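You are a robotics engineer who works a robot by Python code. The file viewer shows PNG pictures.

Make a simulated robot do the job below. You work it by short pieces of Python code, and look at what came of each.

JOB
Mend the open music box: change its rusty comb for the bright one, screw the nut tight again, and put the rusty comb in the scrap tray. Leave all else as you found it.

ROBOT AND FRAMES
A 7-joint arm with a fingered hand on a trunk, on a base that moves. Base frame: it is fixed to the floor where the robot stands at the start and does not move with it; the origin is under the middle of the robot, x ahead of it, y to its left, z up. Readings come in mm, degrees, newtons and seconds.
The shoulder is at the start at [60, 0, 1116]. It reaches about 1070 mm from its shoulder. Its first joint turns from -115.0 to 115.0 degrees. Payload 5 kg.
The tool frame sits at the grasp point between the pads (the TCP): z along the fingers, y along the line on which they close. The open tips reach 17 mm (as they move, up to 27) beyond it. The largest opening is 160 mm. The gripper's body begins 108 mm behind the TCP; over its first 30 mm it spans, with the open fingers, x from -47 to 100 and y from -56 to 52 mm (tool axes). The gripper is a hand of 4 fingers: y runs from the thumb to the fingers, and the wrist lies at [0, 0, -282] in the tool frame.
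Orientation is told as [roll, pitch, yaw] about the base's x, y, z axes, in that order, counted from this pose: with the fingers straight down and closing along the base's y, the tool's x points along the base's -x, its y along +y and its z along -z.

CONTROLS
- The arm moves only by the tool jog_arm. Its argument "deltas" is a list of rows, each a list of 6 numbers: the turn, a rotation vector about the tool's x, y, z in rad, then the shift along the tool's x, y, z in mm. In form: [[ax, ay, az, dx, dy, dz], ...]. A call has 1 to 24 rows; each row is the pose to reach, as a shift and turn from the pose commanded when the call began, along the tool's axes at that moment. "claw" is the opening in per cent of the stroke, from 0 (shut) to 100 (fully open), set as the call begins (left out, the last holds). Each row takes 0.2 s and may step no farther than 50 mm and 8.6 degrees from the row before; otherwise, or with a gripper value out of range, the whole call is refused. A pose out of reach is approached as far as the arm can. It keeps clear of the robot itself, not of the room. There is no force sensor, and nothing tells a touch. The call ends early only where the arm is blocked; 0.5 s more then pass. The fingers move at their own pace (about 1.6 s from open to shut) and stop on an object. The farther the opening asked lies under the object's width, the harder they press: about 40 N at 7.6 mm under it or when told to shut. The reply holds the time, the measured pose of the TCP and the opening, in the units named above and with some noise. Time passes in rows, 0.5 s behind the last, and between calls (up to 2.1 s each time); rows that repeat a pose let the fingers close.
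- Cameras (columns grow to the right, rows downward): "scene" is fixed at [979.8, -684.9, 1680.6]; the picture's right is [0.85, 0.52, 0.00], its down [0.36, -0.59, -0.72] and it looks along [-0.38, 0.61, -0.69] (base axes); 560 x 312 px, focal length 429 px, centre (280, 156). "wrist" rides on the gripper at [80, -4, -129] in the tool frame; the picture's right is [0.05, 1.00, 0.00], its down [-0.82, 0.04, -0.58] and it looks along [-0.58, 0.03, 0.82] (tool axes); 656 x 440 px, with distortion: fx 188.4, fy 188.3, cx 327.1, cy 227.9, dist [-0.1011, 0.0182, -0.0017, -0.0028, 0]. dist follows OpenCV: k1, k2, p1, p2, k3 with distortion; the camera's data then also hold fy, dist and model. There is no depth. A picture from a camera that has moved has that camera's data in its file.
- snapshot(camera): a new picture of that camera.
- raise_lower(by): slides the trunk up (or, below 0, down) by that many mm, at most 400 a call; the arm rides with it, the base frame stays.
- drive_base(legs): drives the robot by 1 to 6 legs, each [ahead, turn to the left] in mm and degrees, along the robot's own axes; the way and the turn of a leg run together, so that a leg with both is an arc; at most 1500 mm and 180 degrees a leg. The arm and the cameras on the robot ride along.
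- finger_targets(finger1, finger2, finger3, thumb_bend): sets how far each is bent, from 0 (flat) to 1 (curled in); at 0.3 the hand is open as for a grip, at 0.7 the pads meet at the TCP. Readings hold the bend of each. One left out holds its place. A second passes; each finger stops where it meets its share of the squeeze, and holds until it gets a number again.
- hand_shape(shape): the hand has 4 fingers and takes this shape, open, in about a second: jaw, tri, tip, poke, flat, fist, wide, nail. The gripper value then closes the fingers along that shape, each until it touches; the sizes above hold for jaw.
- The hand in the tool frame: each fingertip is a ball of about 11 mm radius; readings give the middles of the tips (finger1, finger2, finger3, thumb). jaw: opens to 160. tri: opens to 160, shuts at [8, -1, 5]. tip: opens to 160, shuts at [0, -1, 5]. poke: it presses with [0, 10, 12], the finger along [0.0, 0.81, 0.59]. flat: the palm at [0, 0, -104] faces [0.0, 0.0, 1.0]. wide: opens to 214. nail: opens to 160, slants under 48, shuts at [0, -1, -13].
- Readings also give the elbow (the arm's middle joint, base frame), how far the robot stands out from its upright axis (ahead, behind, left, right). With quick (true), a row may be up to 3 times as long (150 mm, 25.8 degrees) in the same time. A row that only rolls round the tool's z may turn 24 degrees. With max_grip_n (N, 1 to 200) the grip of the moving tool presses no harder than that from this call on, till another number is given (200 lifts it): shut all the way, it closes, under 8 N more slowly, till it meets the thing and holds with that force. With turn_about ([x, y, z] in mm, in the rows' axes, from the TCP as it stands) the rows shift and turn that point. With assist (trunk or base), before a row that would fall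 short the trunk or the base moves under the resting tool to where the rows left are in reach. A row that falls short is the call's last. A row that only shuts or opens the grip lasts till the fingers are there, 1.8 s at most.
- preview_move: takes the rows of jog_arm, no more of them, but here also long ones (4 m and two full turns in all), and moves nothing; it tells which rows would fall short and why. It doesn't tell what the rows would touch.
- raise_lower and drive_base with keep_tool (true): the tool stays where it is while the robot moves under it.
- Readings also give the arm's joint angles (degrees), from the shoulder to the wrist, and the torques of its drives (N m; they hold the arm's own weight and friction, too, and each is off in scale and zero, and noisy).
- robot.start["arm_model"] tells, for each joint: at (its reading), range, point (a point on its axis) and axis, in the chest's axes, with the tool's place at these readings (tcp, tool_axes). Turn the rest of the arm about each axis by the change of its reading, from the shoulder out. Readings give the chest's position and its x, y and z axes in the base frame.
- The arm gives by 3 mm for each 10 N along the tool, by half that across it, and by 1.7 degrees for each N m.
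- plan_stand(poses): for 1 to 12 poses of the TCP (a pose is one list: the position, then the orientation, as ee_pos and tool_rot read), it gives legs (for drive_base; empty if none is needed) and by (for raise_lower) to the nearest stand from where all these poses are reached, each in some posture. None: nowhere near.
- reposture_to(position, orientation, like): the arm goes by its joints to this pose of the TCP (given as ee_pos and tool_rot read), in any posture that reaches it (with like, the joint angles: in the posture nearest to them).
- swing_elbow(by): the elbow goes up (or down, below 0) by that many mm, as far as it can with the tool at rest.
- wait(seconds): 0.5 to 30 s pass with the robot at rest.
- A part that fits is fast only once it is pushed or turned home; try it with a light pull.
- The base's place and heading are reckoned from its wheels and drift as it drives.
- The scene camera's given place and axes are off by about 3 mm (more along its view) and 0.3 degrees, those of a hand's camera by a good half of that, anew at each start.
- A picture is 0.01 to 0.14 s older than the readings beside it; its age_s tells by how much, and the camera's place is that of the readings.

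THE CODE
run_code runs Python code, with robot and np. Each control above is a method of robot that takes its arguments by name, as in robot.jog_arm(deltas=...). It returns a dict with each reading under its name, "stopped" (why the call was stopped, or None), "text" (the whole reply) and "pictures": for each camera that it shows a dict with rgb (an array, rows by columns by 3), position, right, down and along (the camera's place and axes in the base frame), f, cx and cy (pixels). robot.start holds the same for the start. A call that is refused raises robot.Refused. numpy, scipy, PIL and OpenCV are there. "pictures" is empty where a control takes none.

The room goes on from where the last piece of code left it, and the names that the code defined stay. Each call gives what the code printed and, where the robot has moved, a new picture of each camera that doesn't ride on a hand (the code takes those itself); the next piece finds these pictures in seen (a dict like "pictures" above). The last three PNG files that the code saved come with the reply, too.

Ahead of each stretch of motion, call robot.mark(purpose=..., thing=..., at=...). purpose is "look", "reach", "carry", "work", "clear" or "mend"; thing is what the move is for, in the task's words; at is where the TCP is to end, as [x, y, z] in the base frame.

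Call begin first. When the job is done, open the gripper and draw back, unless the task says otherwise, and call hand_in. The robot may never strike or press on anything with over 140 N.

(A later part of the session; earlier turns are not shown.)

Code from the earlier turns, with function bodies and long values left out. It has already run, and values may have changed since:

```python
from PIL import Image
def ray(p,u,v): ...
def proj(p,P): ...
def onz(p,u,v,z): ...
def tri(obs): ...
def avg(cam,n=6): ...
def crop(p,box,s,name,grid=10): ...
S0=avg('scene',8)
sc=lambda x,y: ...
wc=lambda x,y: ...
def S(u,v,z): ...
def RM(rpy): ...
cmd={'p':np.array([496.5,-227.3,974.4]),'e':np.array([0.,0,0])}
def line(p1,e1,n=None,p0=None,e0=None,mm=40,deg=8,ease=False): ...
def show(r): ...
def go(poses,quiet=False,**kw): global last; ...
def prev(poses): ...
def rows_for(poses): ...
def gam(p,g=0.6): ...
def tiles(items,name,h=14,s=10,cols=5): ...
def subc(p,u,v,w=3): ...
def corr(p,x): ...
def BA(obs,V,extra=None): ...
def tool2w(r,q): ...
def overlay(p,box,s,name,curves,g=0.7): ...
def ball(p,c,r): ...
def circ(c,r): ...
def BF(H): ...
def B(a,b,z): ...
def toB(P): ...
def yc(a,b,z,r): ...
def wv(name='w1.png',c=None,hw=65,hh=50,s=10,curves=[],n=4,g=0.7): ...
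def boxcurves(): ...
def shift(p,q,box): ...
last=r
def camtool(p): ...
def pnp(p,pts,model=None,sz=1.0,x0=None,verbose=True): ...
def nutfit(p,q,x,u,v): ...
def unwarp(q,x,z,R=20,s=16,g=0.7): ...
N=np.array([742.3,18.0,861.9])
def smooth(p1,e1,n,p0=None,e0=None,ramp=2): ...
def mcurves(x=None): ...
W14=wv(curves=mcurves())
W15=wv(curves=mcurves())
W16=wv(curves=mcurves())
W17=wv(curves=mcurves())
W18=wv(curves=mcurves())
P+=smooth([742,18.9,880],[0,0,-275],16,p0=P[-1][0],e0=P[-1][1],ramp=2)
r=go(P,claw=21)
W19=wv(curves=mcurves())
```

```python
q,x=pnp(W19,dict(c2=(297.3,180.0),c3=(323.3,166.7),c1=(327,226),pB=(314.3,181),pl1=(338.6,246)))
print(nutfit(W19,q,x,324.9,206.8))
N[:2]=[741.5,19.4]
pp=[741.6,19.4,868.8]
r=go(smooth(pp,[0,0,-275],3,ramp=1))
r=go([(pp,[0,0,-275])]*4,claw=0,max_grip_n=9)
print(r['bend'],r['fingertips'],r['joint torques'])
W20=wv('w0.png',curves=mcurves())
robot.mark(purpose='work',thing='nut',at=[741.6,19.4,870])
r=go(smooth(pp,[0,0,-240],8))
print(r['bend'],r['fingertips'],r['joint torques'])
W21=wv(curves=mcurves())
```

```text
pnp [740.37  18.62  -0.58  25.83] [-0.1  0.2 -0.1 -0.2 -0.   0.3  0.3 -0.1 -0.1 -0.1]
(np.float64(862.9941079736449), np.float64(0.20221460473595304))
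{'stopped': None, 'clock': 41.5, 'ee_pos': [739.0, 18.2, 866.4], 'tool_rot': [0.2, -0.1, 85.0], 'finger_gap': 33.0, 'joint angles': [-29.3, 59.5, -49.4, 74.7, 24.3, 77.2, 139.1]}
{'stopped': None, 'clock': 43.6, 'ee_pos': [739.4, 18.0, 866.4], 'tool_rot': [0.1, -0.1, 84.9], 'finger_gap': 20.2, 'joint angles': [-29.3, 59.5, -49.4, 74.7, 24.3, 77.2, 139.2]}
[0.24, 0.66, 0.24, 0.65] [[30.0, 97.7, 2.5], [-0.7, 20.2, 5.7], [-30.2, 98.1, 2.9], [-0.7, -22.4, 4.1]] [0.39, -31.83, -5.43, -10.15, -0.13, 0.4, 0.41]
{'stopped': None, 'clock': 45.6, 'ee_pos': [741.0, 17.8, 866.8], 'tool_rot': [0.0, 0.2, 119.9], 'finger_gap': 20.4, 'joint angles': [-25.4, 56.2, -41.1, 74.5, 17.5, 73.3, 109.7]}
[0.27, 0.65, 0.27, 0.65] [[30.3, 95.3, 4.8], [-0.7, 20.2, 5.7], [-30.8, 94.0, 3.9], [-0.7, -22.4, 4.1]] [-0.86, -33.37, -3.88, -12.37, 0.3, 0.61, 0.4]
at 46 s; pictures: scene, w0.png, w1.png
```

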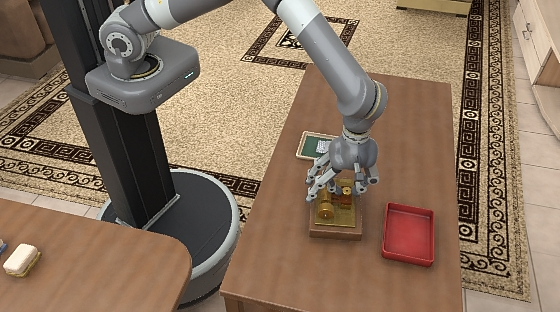

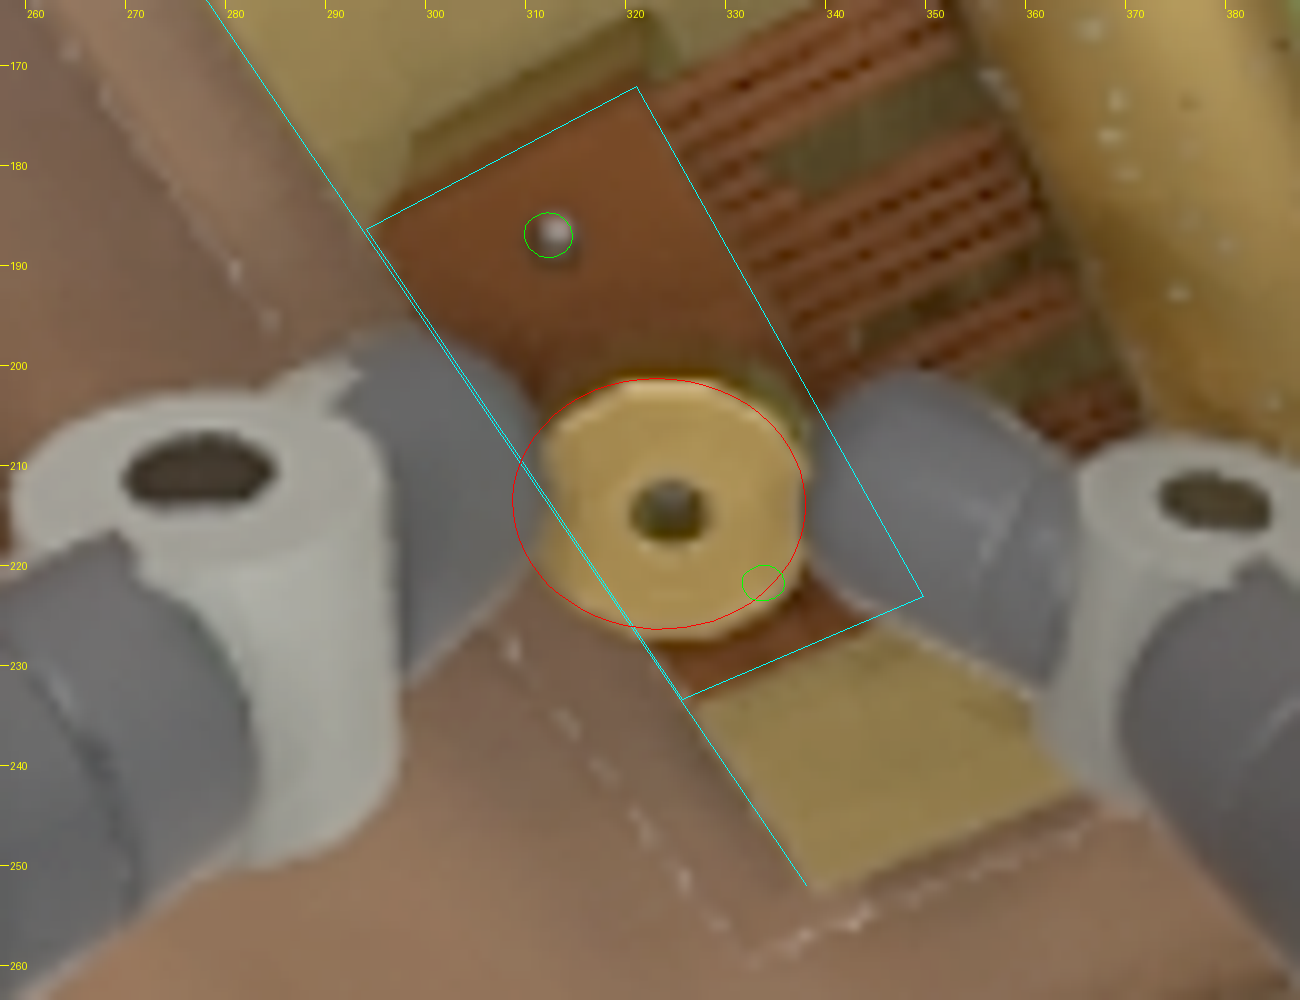

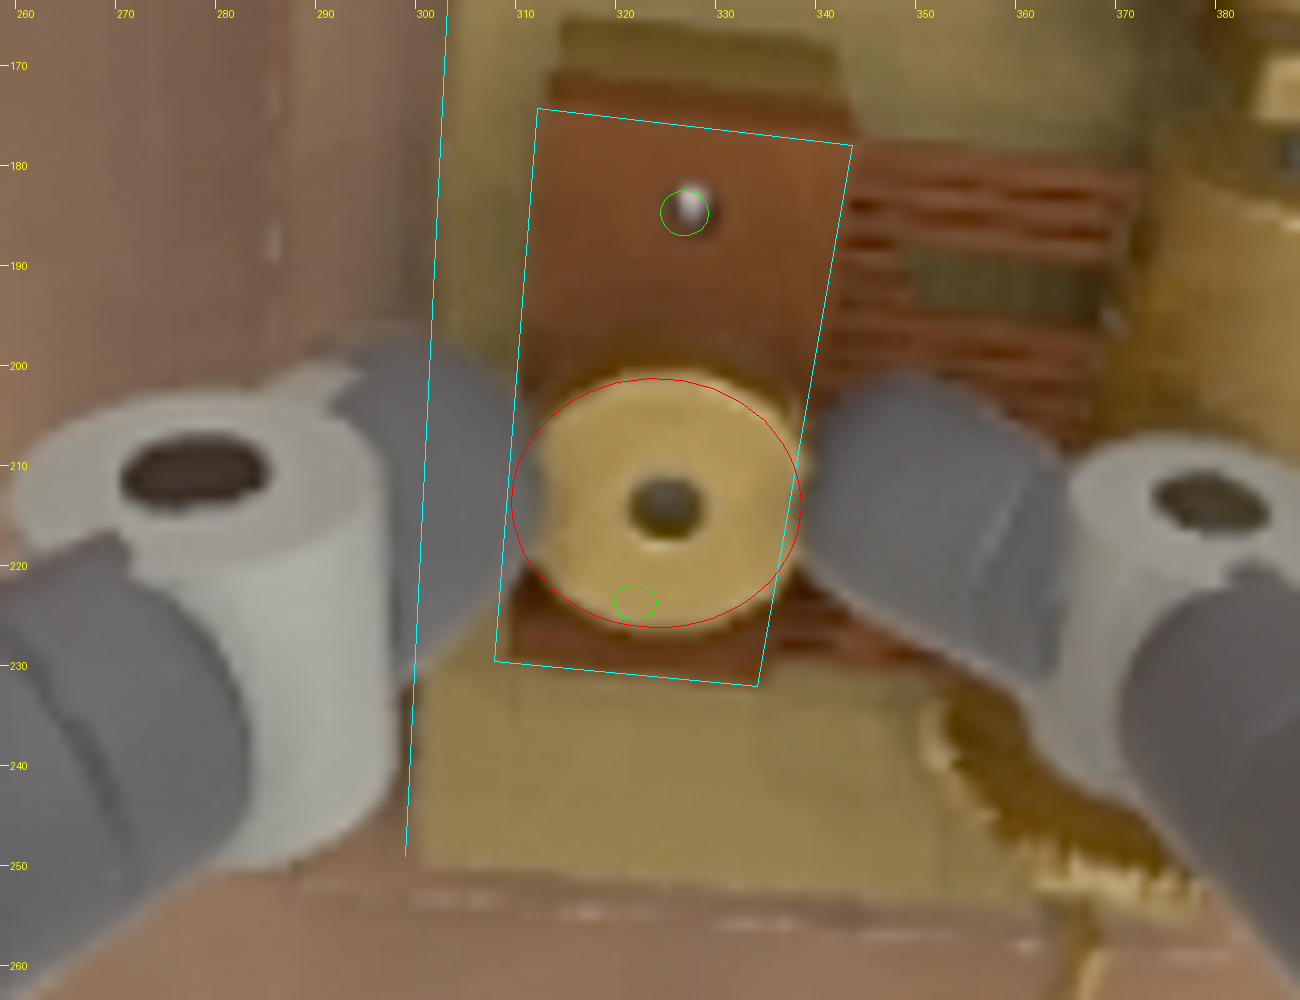

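```python
robot.mark(purpose='mend',thing='nut',at=[741.4,19,868.6])
pp=[741.6,19.8,870.3]
r=go([(pp,[0,0,-240])]*2,claw=18)
print(r['bend'],r['fingertips'],r['joint torques'])
r=go([(pp,[0,0,-240])]*4,claw=9,max_grip_n=12)
print(r['bend'],r['fingertips'],r['joint torques'])
W22=wv(curves=mcurves())
```

```text
{'stopped': None, 'clock': 46.4, 'ee_pos': [741.6, 20.7, 870.1], 'tool_rot': [0.1, 0.1, 119.7], 'finger_gap': 25.8, 'joint angles': [-25.5, 56.0, -41.2, 74.5, 17.4, 73.5, 109.8]}
[0.27, 0.63, 0.27, 0.64] [[30.3, 95.3, 4.8], [0.0, 23.8, 5.7], [-30.8, 94.0, 3.9], [-0.3, -26.2, 4.2]] [1.13, -31.83, -4.5, -11.51, -0.13, -0.05, 0.47]
{'stopped': None, 'clock': 48.1, 'ee_pos': [741.5, 20.5, 869.7], 'tool_rot': [0.1, 0.1, 119.6], 'finger_gap': 19.5, 'joint angles': [-25.5, 56.0, -41.2, 74.5, 17.4, 73.5, 109.9]}
[0.24, 0.65, 0.24, 0.65] [[29.8, 97.1, 3.0], [-0.3, 19.9, 6.4], [-30.1, 99.0, 2.9], [0.3, -22.1, 4.2]] [1.48, -32.57, -5.19, -11.85, -0.34, -0.36, 0.41]
at 48 s; pictures: scene, w1.png
```

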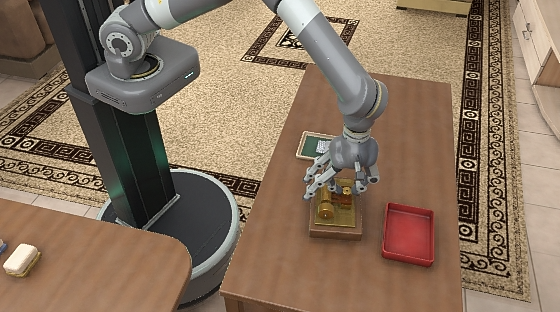

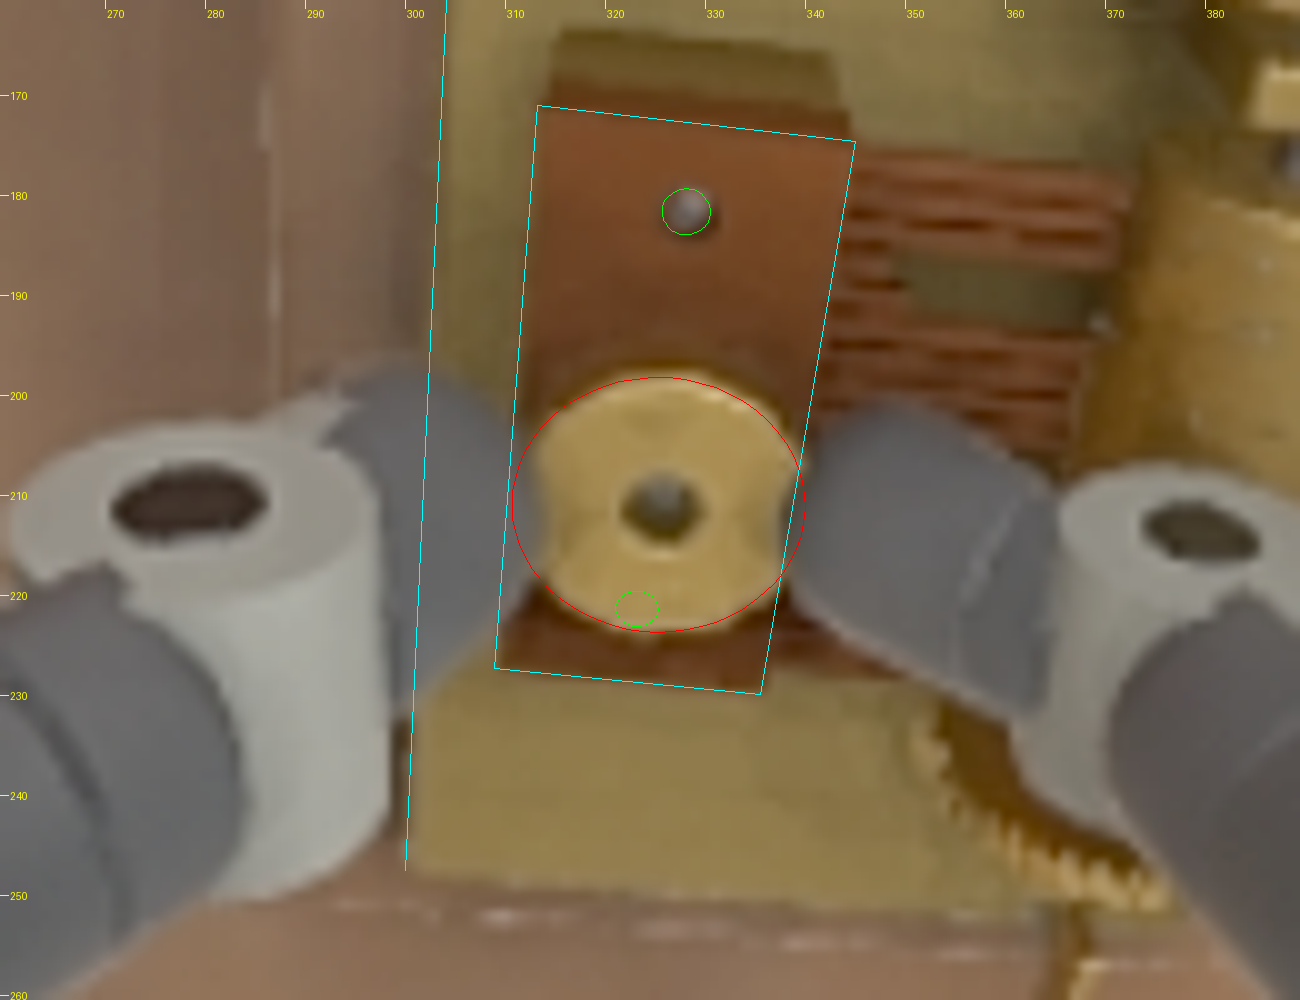

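```python
robot.mark(purpose='work',thing='nut',at=[741.5,19.6,870])
r=robot.finger_targets(finger1=0,finger3=0); print(r['bend'],r['fingertips'])
r=go(smooth([741.5,19.6,869.8],[0,0,-190],10))
print(r['bend'],r['fingertips'],r['joint torques'])
W23=wv(curves=mcurves())
```

```text
[0.13, 0.65, 0.11, 0.65] [[29.6, 111.2, -5.0], [-0.3, 19.9, 6.4], [-30.7, 113.4, -6.4], [0.3, -22.1, 4.2]]
{'stopped': None, 'clock': 51.4, 'ee_pos': [740.2, 20.0, 869.3], 'tool_rot': [0.1, 0.0, 170.2], 'finger_gap': 125.6, 'joint angles': [-18.8, 52.5, -28.8, 74.3, 7.2, 69.6, 67.0]}
[0.11, 0.65, 0.09, 0.65] [[30.0, 114.4, -7.1], [-0.3, 19.9, 6.4], [-30.4, 117.1, -9.1], [0.3, -22.1, 4.2]] [1.35, -31.4, -2.16, -12.34, -0.19, -0.3, 0.47]
at 51 s; pictures: scene, w1.png
```

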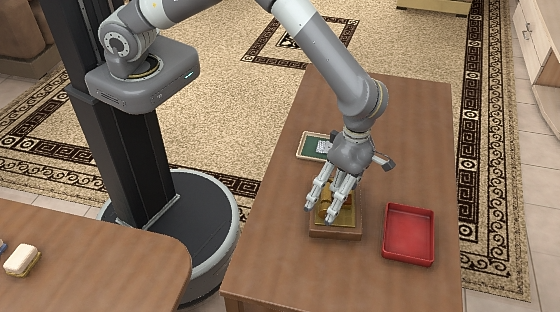

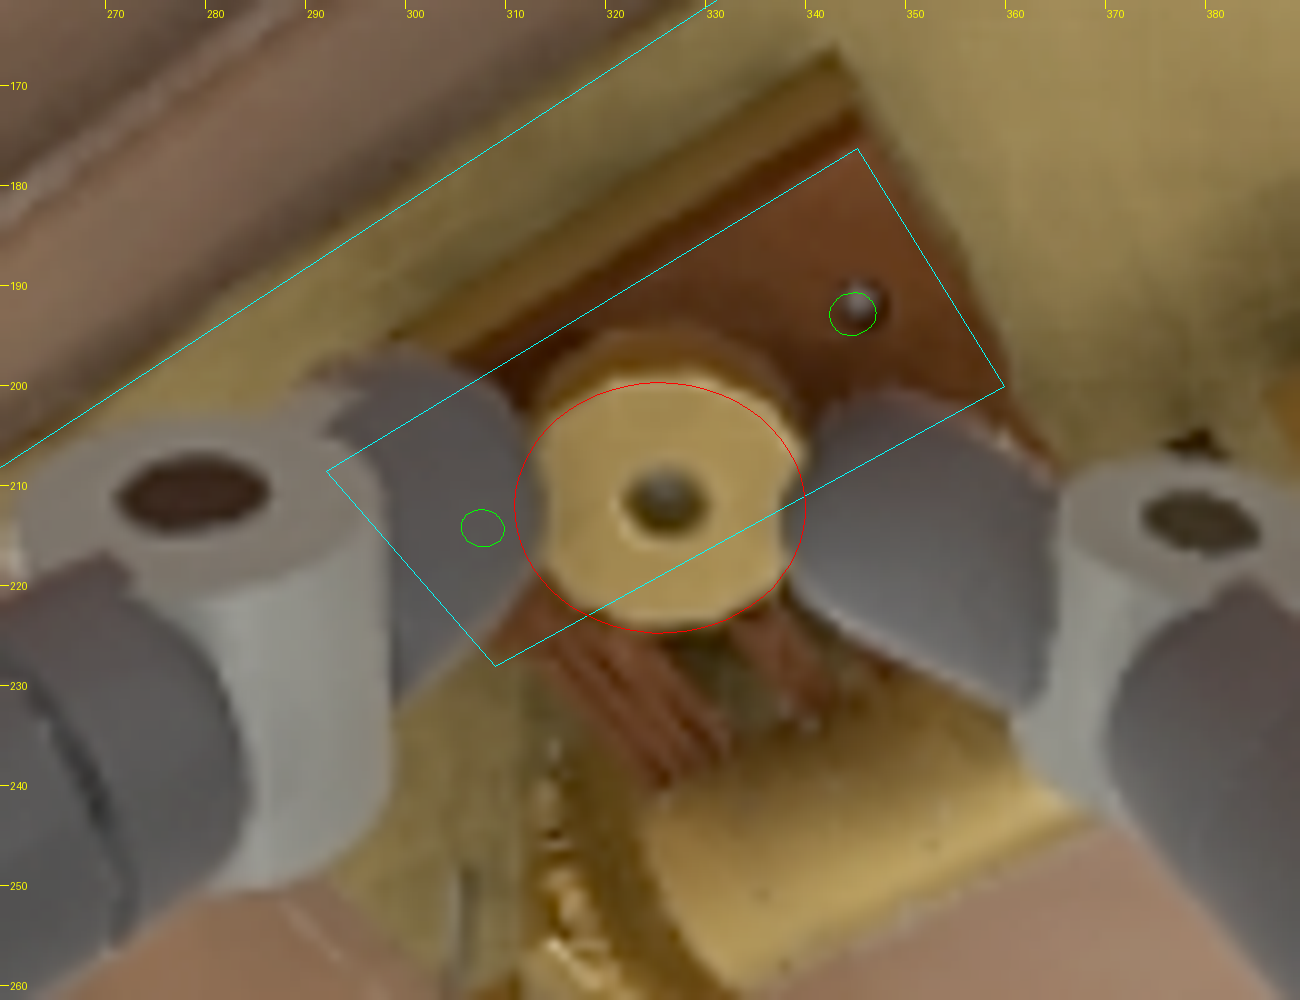

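```python
def hole(p,c=(325.5,212.5),w=6):
    a=p['rgb'].astype(float); yel=(a[...,0]+a[...,1])/2-a[...,2]
    u0,v0=int(c[0])-w,int(c[1])-w; Y=yel[v0:v0+2*w+2,u0:u0+2*w+2]
    wt=np.clip(np.percentile(Y,70)*0.75-Y,0,None); vv,uu=np.mgrid[:Y.shape[0],:Y.shape[1]]
    return np.array([u0+(wt*uu).sum()/wt.sum(),v0+(wt*vv).sum()/wt.sum()])
print([hole(w) for w in (W14,W15,W16,W17,W22,W23)])
def turn(yaw,z,n,ref,tol=2.0,xy=None,name='w1.png'):
    xy=[741.3,19.6] if xy is None else xy
    r=go(smooth([xy[0],xy[1],z],[0,0,yaw],n)); print(r['fingertips'][1],r['fingertips'][3],r['joint torques'])
    w=wv(name,curves=mcurves()); h=hole(w); print('hole',h)
    ok=np.linalg.norm(h-ref)<tol and r['fingertips'][1][1]-r['fingertips'][3][1]>36 and not r['stopped']
    return ok,w
h0=hole(W23)
ok,W24=turn(-110,870.2,14,h0,name='w0.png')
if ok: ok,W25=turn(-20,870.7,15,h0,name='w2.png')
if ok: ok,W26=turn(65,871.4,15,h0)
print(ok)
```

```text
[array([324.38, 211.95]), array([324.36, 211.5 ]), array([324.86, 211.66]), array([325.16, 211.46]), array([325.84, 211.12]), array([326.12, 211.58])]
{'stopped': None, 'clock': 54.6, 'ee_pos': [740.1, 18.5, 868.5], 'tool_rot': [-0.1, 0.1, -109.8], 'finger_gap': 125.6, 'joint angles': [-7.4, 49.3, -9.6, 74.4, -9.2, 66.1, -2.0]}
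[-0.3, 19.9, 6.4] [0.3, -22.1, 4.2] [1.01, -31.73, 1.25, -13.68, -0.03, -0.29, 0.4]
hole [325.94 211.64]
{'stopped': None, 'clock': 57.8, 'ee_pos': [740.5, 20.7, 870.8], 'tool_rot': [-0.3, -0.2, -19.9], 'finger_gap': 125.1, 'joint angles': [4.2, 49.4, 9.8, 74.3, -27.4, 66.3, -80.8]}
[-0.3, 19.9, 6.4] [0.3, -22.1, 4.2] [0.12, -31.2, 5.3, -12.48, 0.38, 0.29, 0.44]
hole [325.68 212.12]
{'stopped': None, 'clock': 61.2, 'ee_pos': [740.5, 20.9, 871.2], 'tool_rot': [0.0, 0.0, 65.2], 'finger_gap': 125.3, 'joint angles': [13.6, 51.6, 25.7, 74.3, -42.5, 68.8, -158.6]}
[0.5, 18.6, 6.9] [0.3, -22.1, 4.2] [-0.99, -31.65, 8.02, -12.01, 0.59, 0.32, 0.41]
hole [325.37 211.73]
True
at 61 s; pictures: scene, w0.png, w2.png, w1.png
```

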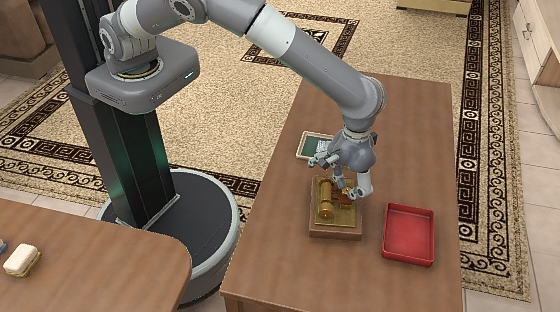

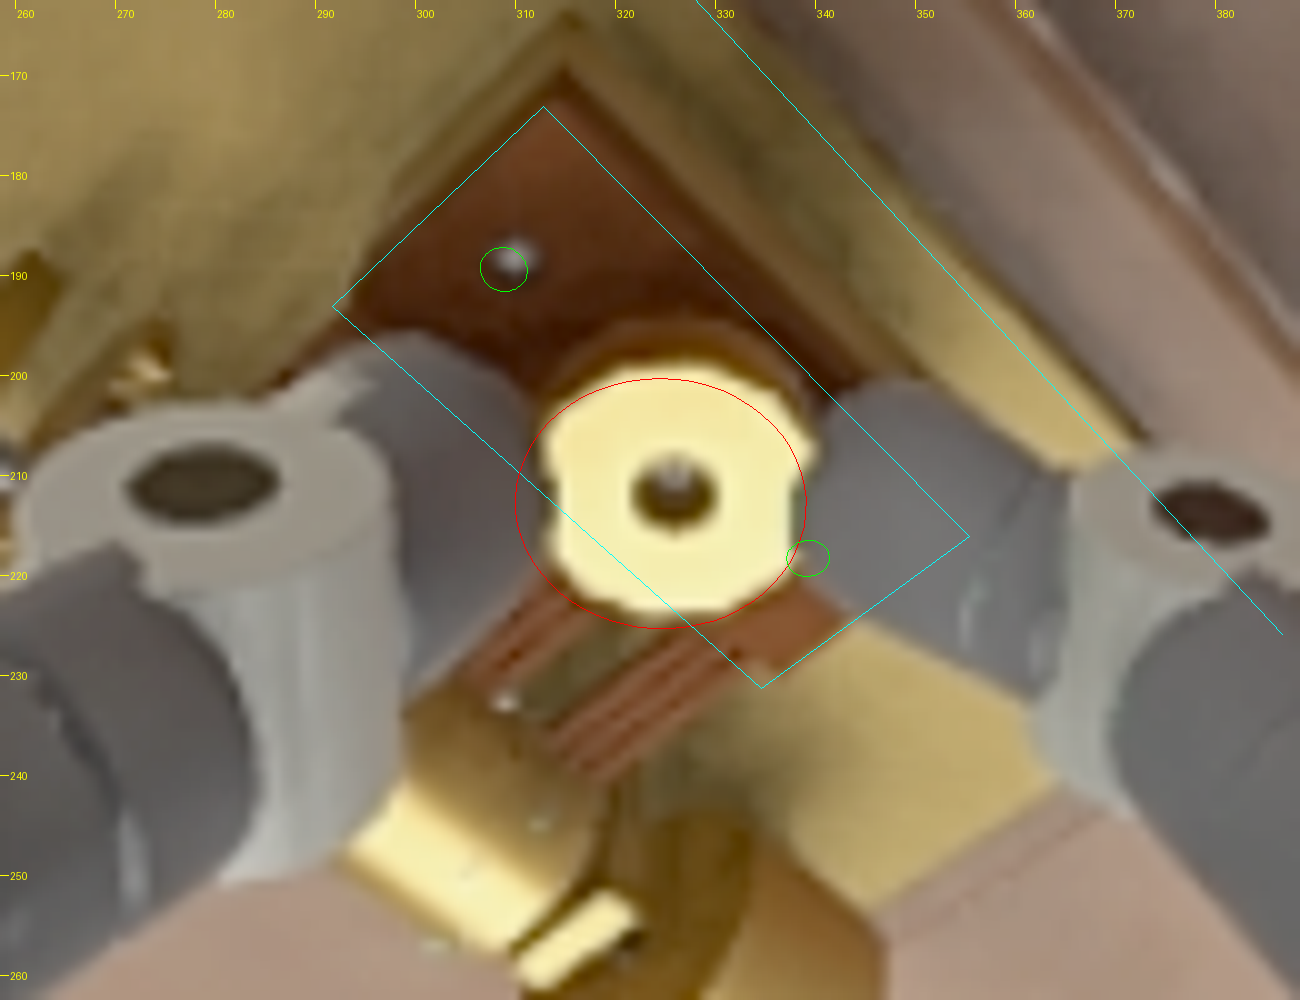

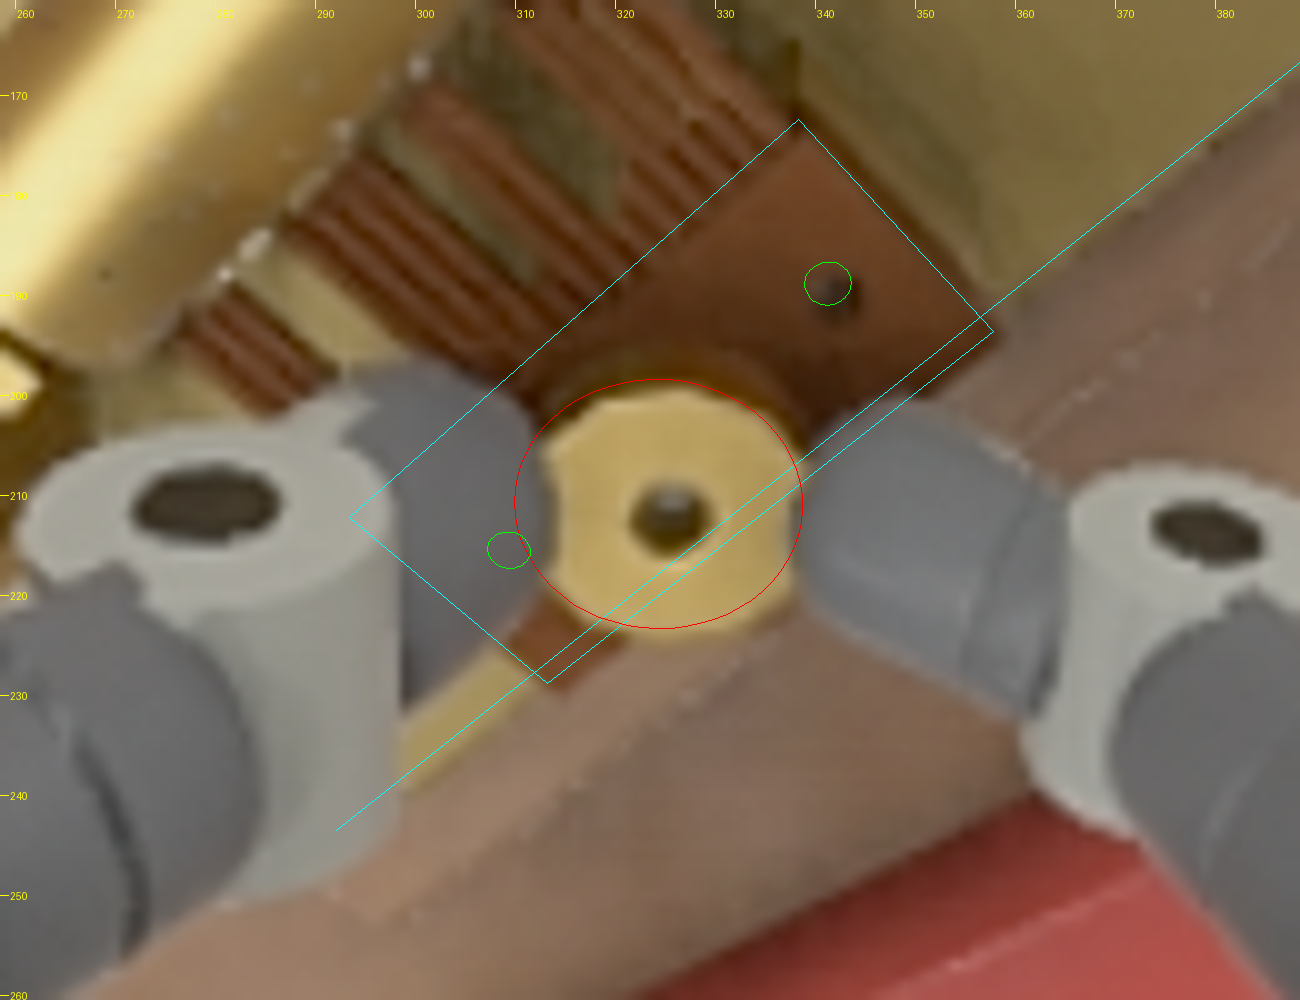

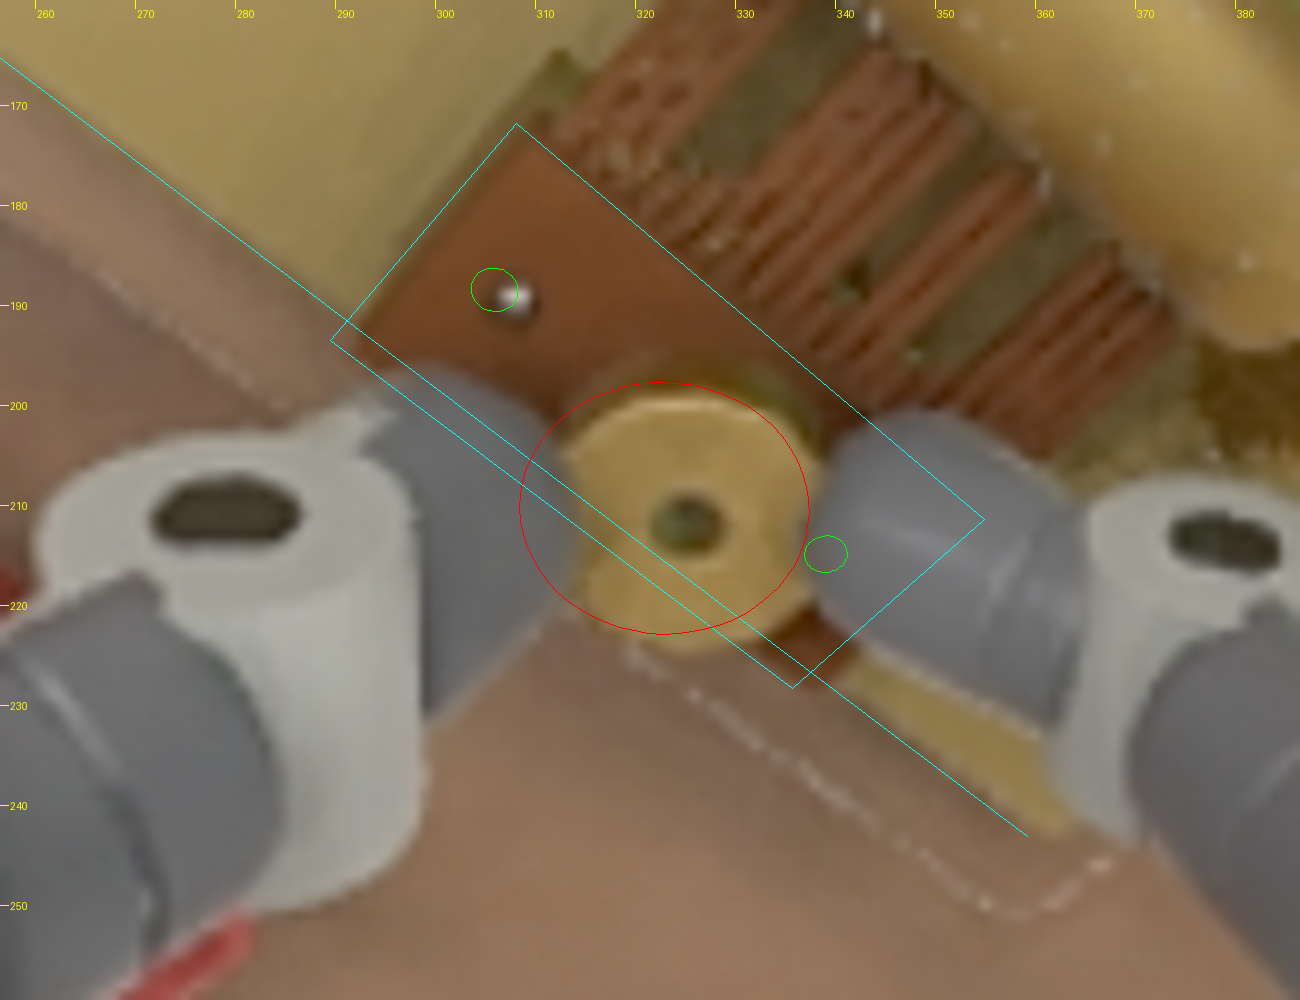

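```python
r=go([([741.0,20.0,873.0],[0,0,65]),([741.0,20.0,874.2],[0,0,65])])
print(r['bend'],r['fingertips'],r['joint torques'])
W27=wv(curves=mcurves())
print(hole(W27))
try: print(shift(W26,W27,(290,150,375,192)))
except Exception as e: print(e)
```

```text
{'stopped': None, 'clock': 61.8, 'ee_pos': [741.3, 19.9, 870.7], 'tool_rot': [0.1, 0.0, 65.2], 'finger_gap': 125.4, 'joint angles': [13.6, 51.5, 25.7, 74.3, -42.4, 69.0, -158.6]}
[0.11, 0.66, 0.09, 0.65] [[30.0, 114.4, -7.1], [0.5, 18.6, 6.9], [-30.4, 117.1, -9.1], [0.3, -22.1, 4.2]] [-0.8, -34.03, 8.4, -12.8, 0.62, 0.46, 0.42]
[325.31 211.49]
(0.994, array([ 0.11, -0.12], dtype=float32))
at 62 s; pictures: scene, w1.png
```

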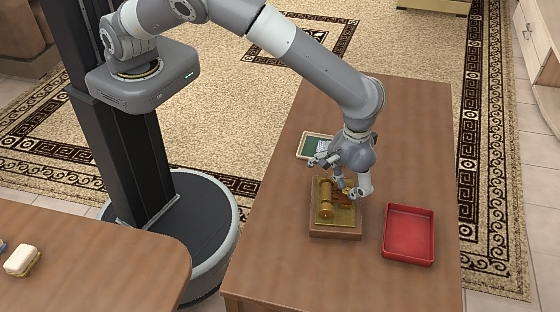

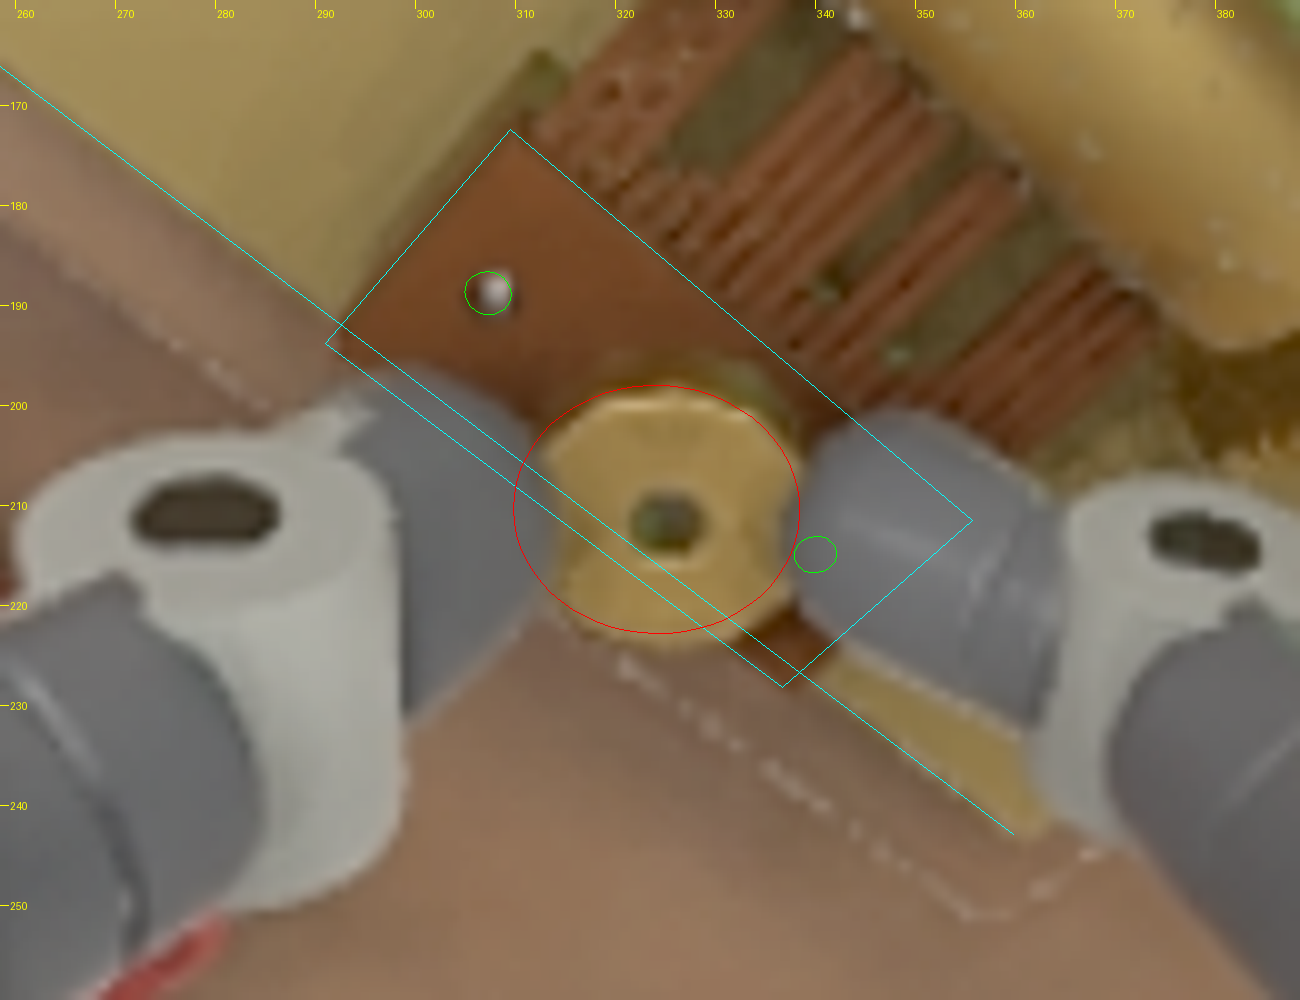

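```python
N[:]=[740.9,19.6,864]
def regrip(y0,y1,zg,zup=880,force=12,n=17,claw=21):
    robot.mark(purpose='reach',thing='nut',at=[N[0],N[1],zg])
    s=np.sign(y1-y0)
    P=[([N[0],N[1],cmd['p'][2]],[0,0,y0]),([N[0],N[1],zup],[0,0,y0+8*s])]
    P+=smooth([N[0],N[1],zup],[0,0,y1],n,p0=P[-1][0],e0=P[-1][1],ramp=2)
    r=go(P,claw=claw)
    err=np.array(r['ee_pos'])-cmd['p']
    pp=np.array([N[0],N[1],zg])-0.8*err
    r=go(smooth(pp,[0,0,y1],3,ramp=1))
    err=np.array(r['ee_pos'])-np.array([N[0],N[1],zg])
    if abs(err[2])>0.9: pp[2]-=err[2]
    r=go([(pp,[0,0,y1])]*3,claw=0,max_grip_n=force)
    r=robot.finger_targets(finger1=0,finger3=0); print(r['ee_pos'],r['bend'],r['fingertips'])
    return r
r=regrip(65,-275,869.3)
W28=wv(curves=mcurves()); print(hole(W28))
```

```text
{'stopped': None, 'clock': 66.9, 'ee_pos': [738.8, 19.3, 879.2], 'tool_rot': [0.1, 0.0, 84.9], 'finger_gap': 32.6, 'joint angles': [-29.3, 58.5, -49.3, 74.4, 22.7, 78.2, 139.7]}
{'stopped': None, 'clock': 67.9, 'ee_pos': [741.4, 19.8, 868.9], 'tool_rot': [0.1, 0.1, 85.1], 'finger_gap': 32.6, 'joint angles': [-28.9, 59.5, -48.8, 74.0, 23.4, 77.4, 139.7]}
{'stopped': None, 'clock': 69.8, 'ee_pos': [741.4, 19.6, 868.5], 'tool_rot': [0.2, 0.1, 85.1], 'finger_gap': 19.8, 'joint angles': [-28.9, 59.5, -48.7, 74.0, 23.4, 77.4, 139.6]}
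[741.4, 19.7, 868.5] [0.21, 0.65, 0.08, 0.65] [[30.0, 99.7, 2.9], [0.2, 20.4, 6.4], [-29.6, 117.1, -8.3], [0.1, -21.3, 4.0]]
[326.56 213.09]
at 71 s; pictures: scene, w1.png
```

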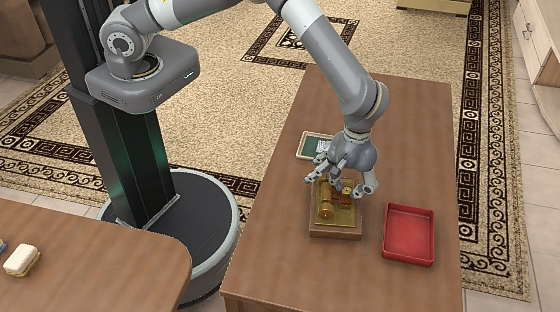

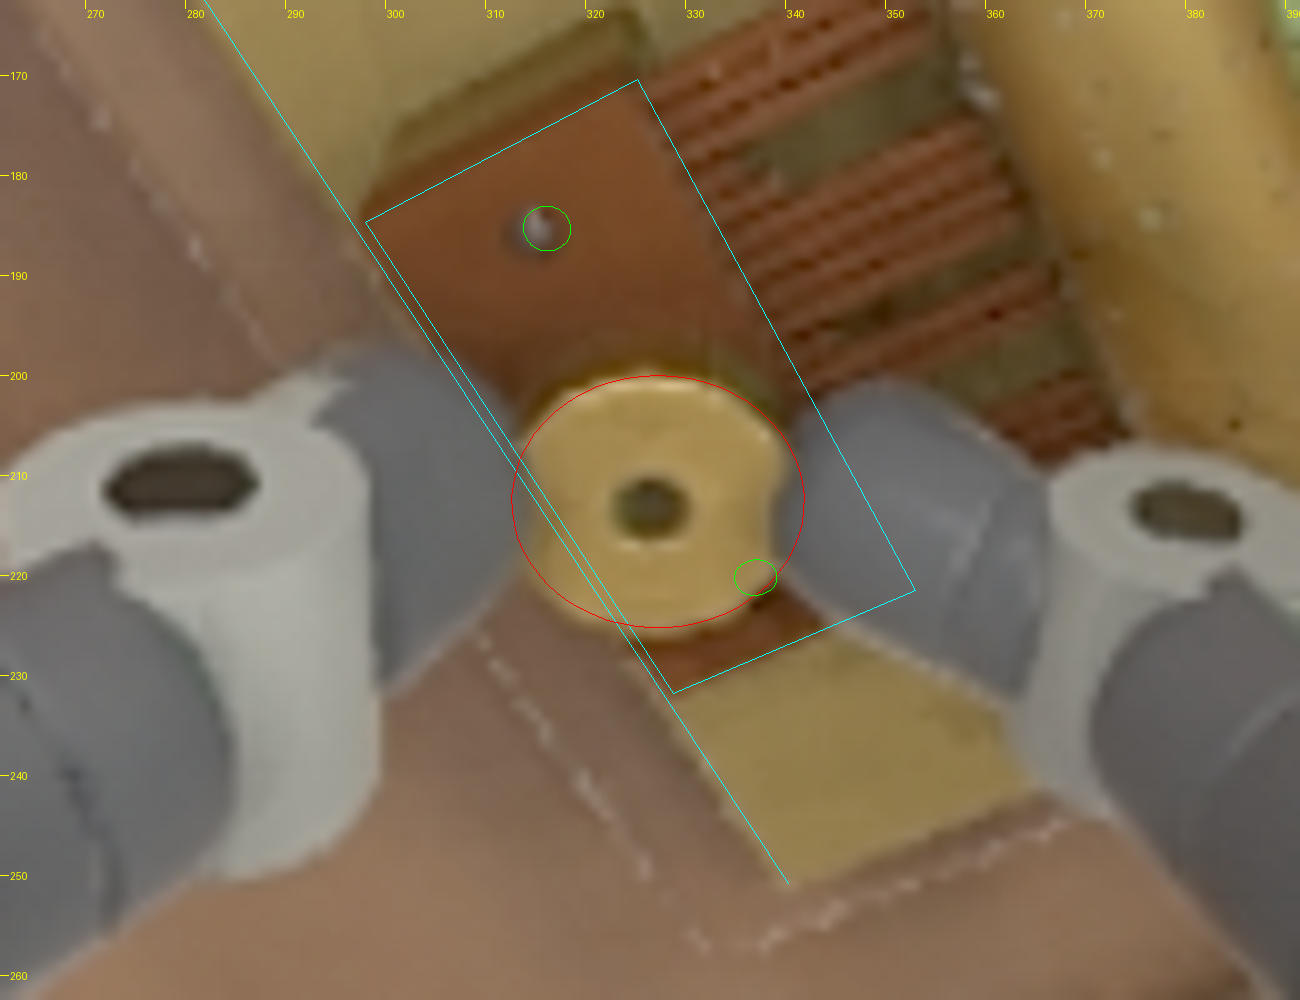

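```python
robot.mark(purpose='work',thing='nut',at=[741,19.6,872])
h0=hole(W28); xy=[741.0,19.6]
ok,w=turn(-240,870.0,7,h0,xy=xy); print(last['bend'])
if ok and last['bend'][0]>0.17:
    r=robot.finger_targets(finger1=0,finger3=0); print(r['bend'])
Ws=[w]
for yaw,z in [(-140,870.8),(-40,871.8),(65,872.6)]:
    if ok:
        ok,w=turn(yaw,z,15,h0,xy=xy,name=f'w{len(Ws)-1}.png'); Ws.append(w)
print(ok)
```

```text
{'stopped': None, 'clock': 72.4, 'ee_pos': [741.2, 19.4, 869.3], 'tool_rot': [0.2, 0.0, 120.0], 'finger_gap': 109.9, 'joint angles': [-24.9, 56.0, -40.4, 74.2, 16.8, 73.5, 110.0]}
[0.2, 20.4, 6.4] [0.1, -21.3, 4.0] [2.05, -32.89, -5.13, -11.03, -0.73, -0.03, 0.42]
hole [325.83 212.9 ]
[0.21, 0.66, 0.06, 0.66]
[0.25, 0.66, 0.0, 0.66]
{'stopped': None, 'clock': 76.8, 'ee_pos': [742.3, 20.7, 870.0], 'tool_rot': [-0.3, 0.4, -140.0], 'finger_gap': 107.9, 'joint angles': [-11.3, 50.0, -15.9, 74.4, -3.2, 66.7, 24.4]}
[0.0, 4.3, -0.7] [0.3, -18.4, 2.7] [2.97, -31.93, -2.25, -12.28, -1.01, 0.03, 0.37]
hole [323.27 216.38]
False
at 77 s; pictures: scene, w1.png, w0.png
```

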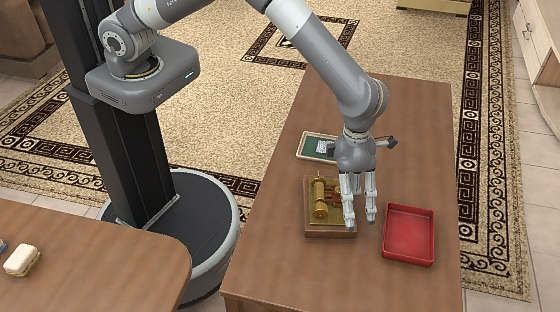

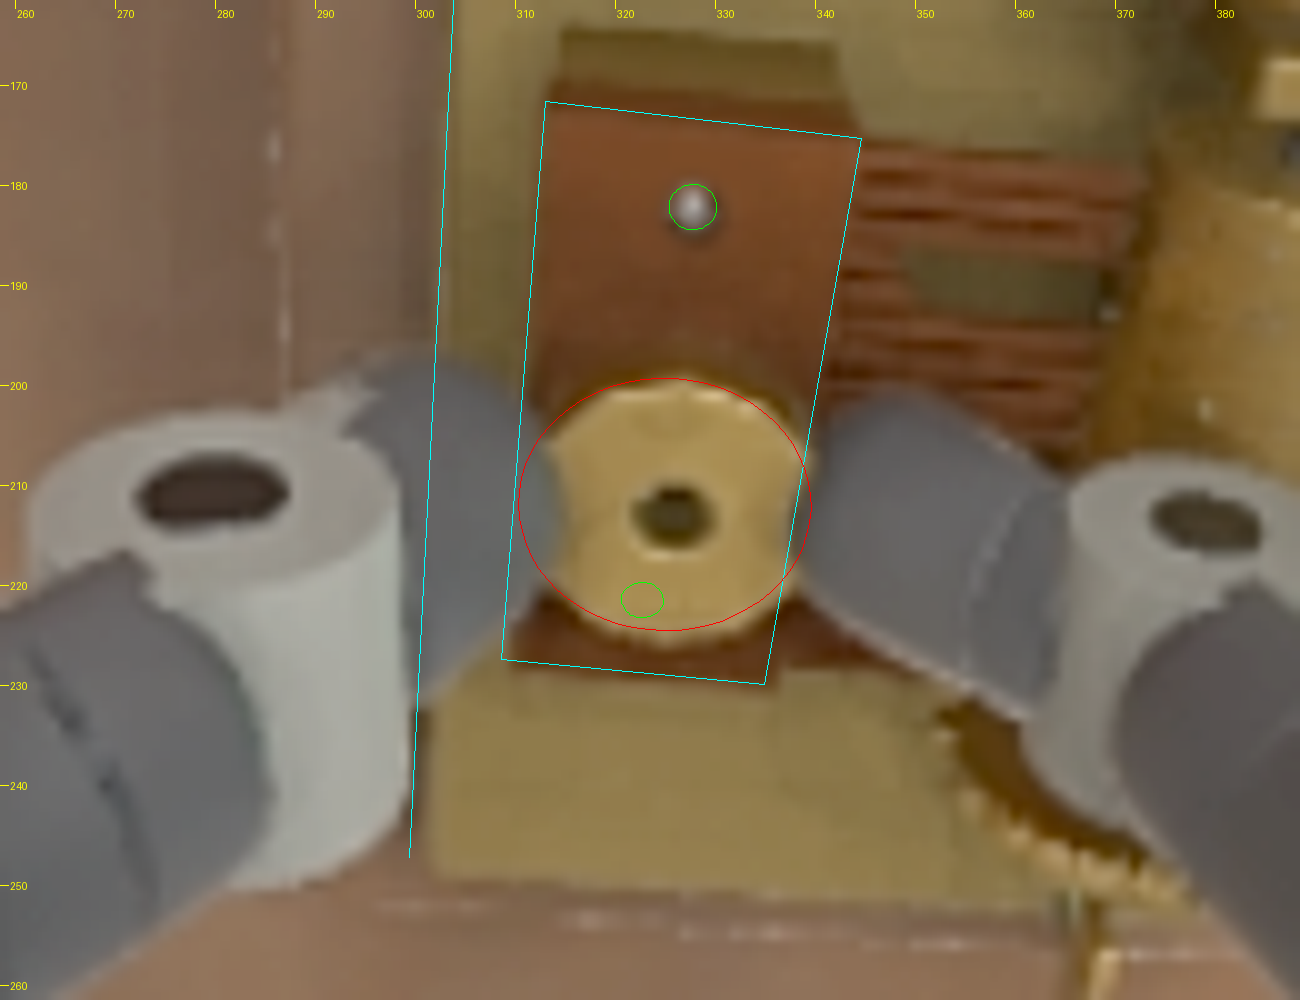

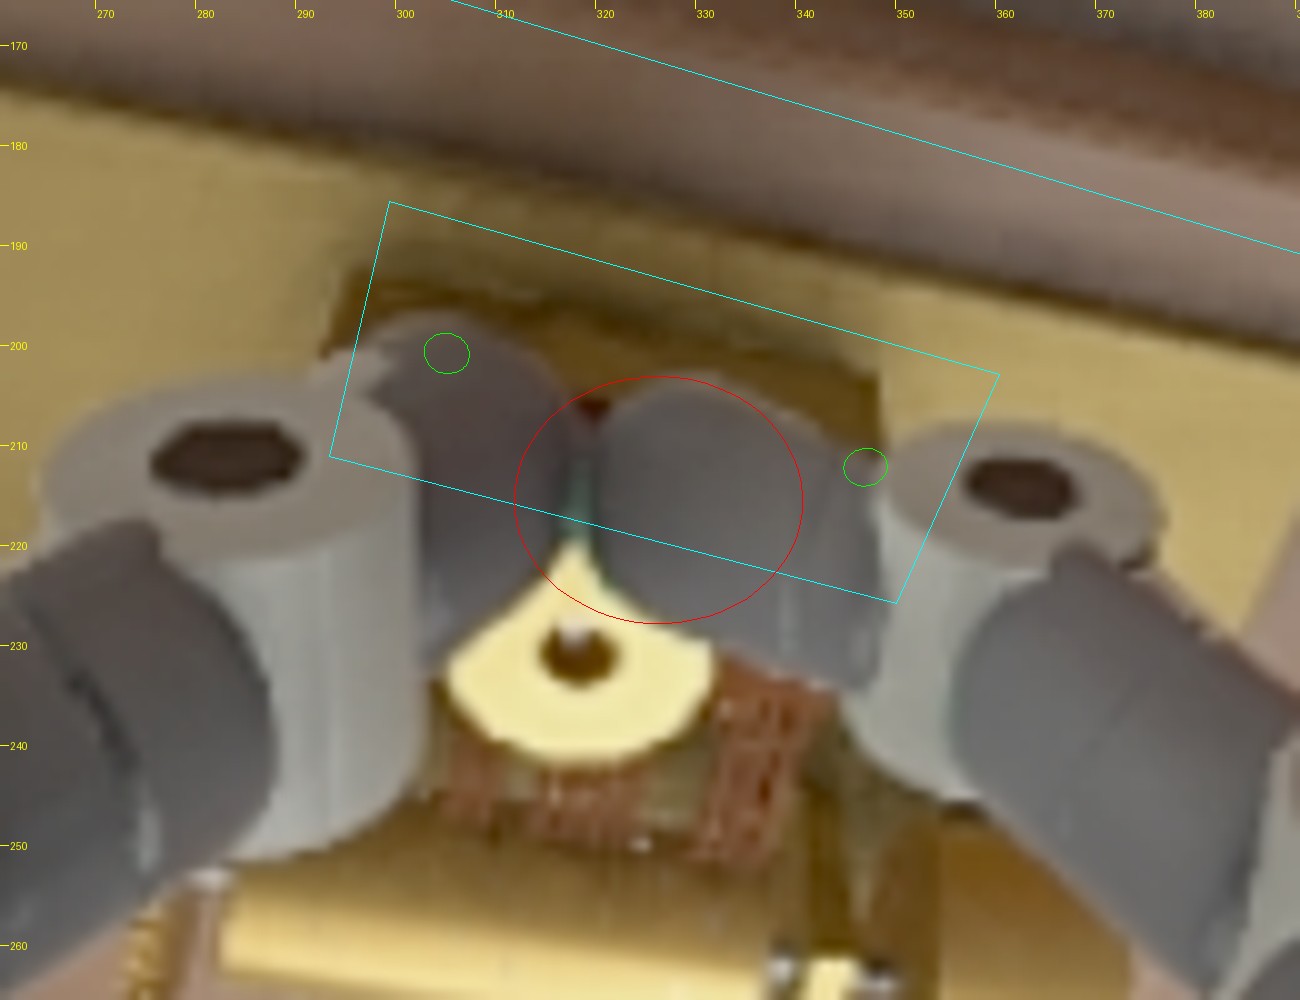

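```python
robot.mark(purpose='mend',thing='nut',at=[728,14,886])
r=go([([743.5,21.5,875],[0,0,-140]),([743,21,884],[0,0,-141])])
r=go(smooth([729,14,886],[0,0,-153],4,ramp=1),claw=21)
print(r['bend'],r['fingertips'],r['joint torques'])
W29=wv(c=[729,14,864],hw=85,hh=60,s=8)
S2=avg('scene',6)
a=crop(S2,(280,140,390,245),7,'s0.png'); b=crop(S0,(280,140,390,245),7,'s0.png')
o=Image.new('RGB',(1540,735)); o.paste(a,(0,0)); o.paste(b,(770,0)); o.save('s0.png')
```

```text
{'stopped': None, 'clock': 77.7, 'ee_pos': [743.2, 20.5, 882.6], 'tool_rot': [0.2, 0.2, -141.0], 'finger_gap': 115.5, 'joint angles': [-11.8, 49.2, -16.7, 73.9, -4.0, 68.1, 25.4]}
{'stopped': None, 'clock': 78.8, 'ee_pos': [728.4, 13.8, 884.4], 'tool_rot': [-0.1, -0.1, -152.9], 'finger_gap': 33.5, 'joint angles': [-13.4, 47.6, -19.5, 77.4, -1.2, 67.1, 35.2]}
[0.01, 0.62, 0.0, 0.62] [[30.2, 124.8, -14.5], [-0.1, 26.6, 6.4], [-29.6, 125.9, -15.0], [-0.5, -29.1, 3.8]] [0.78, -32.11, -0.8, -13.39, -0.21, -0.13, 0.42]
at 79 s; pictures: scene, w1.png, s0.png
```

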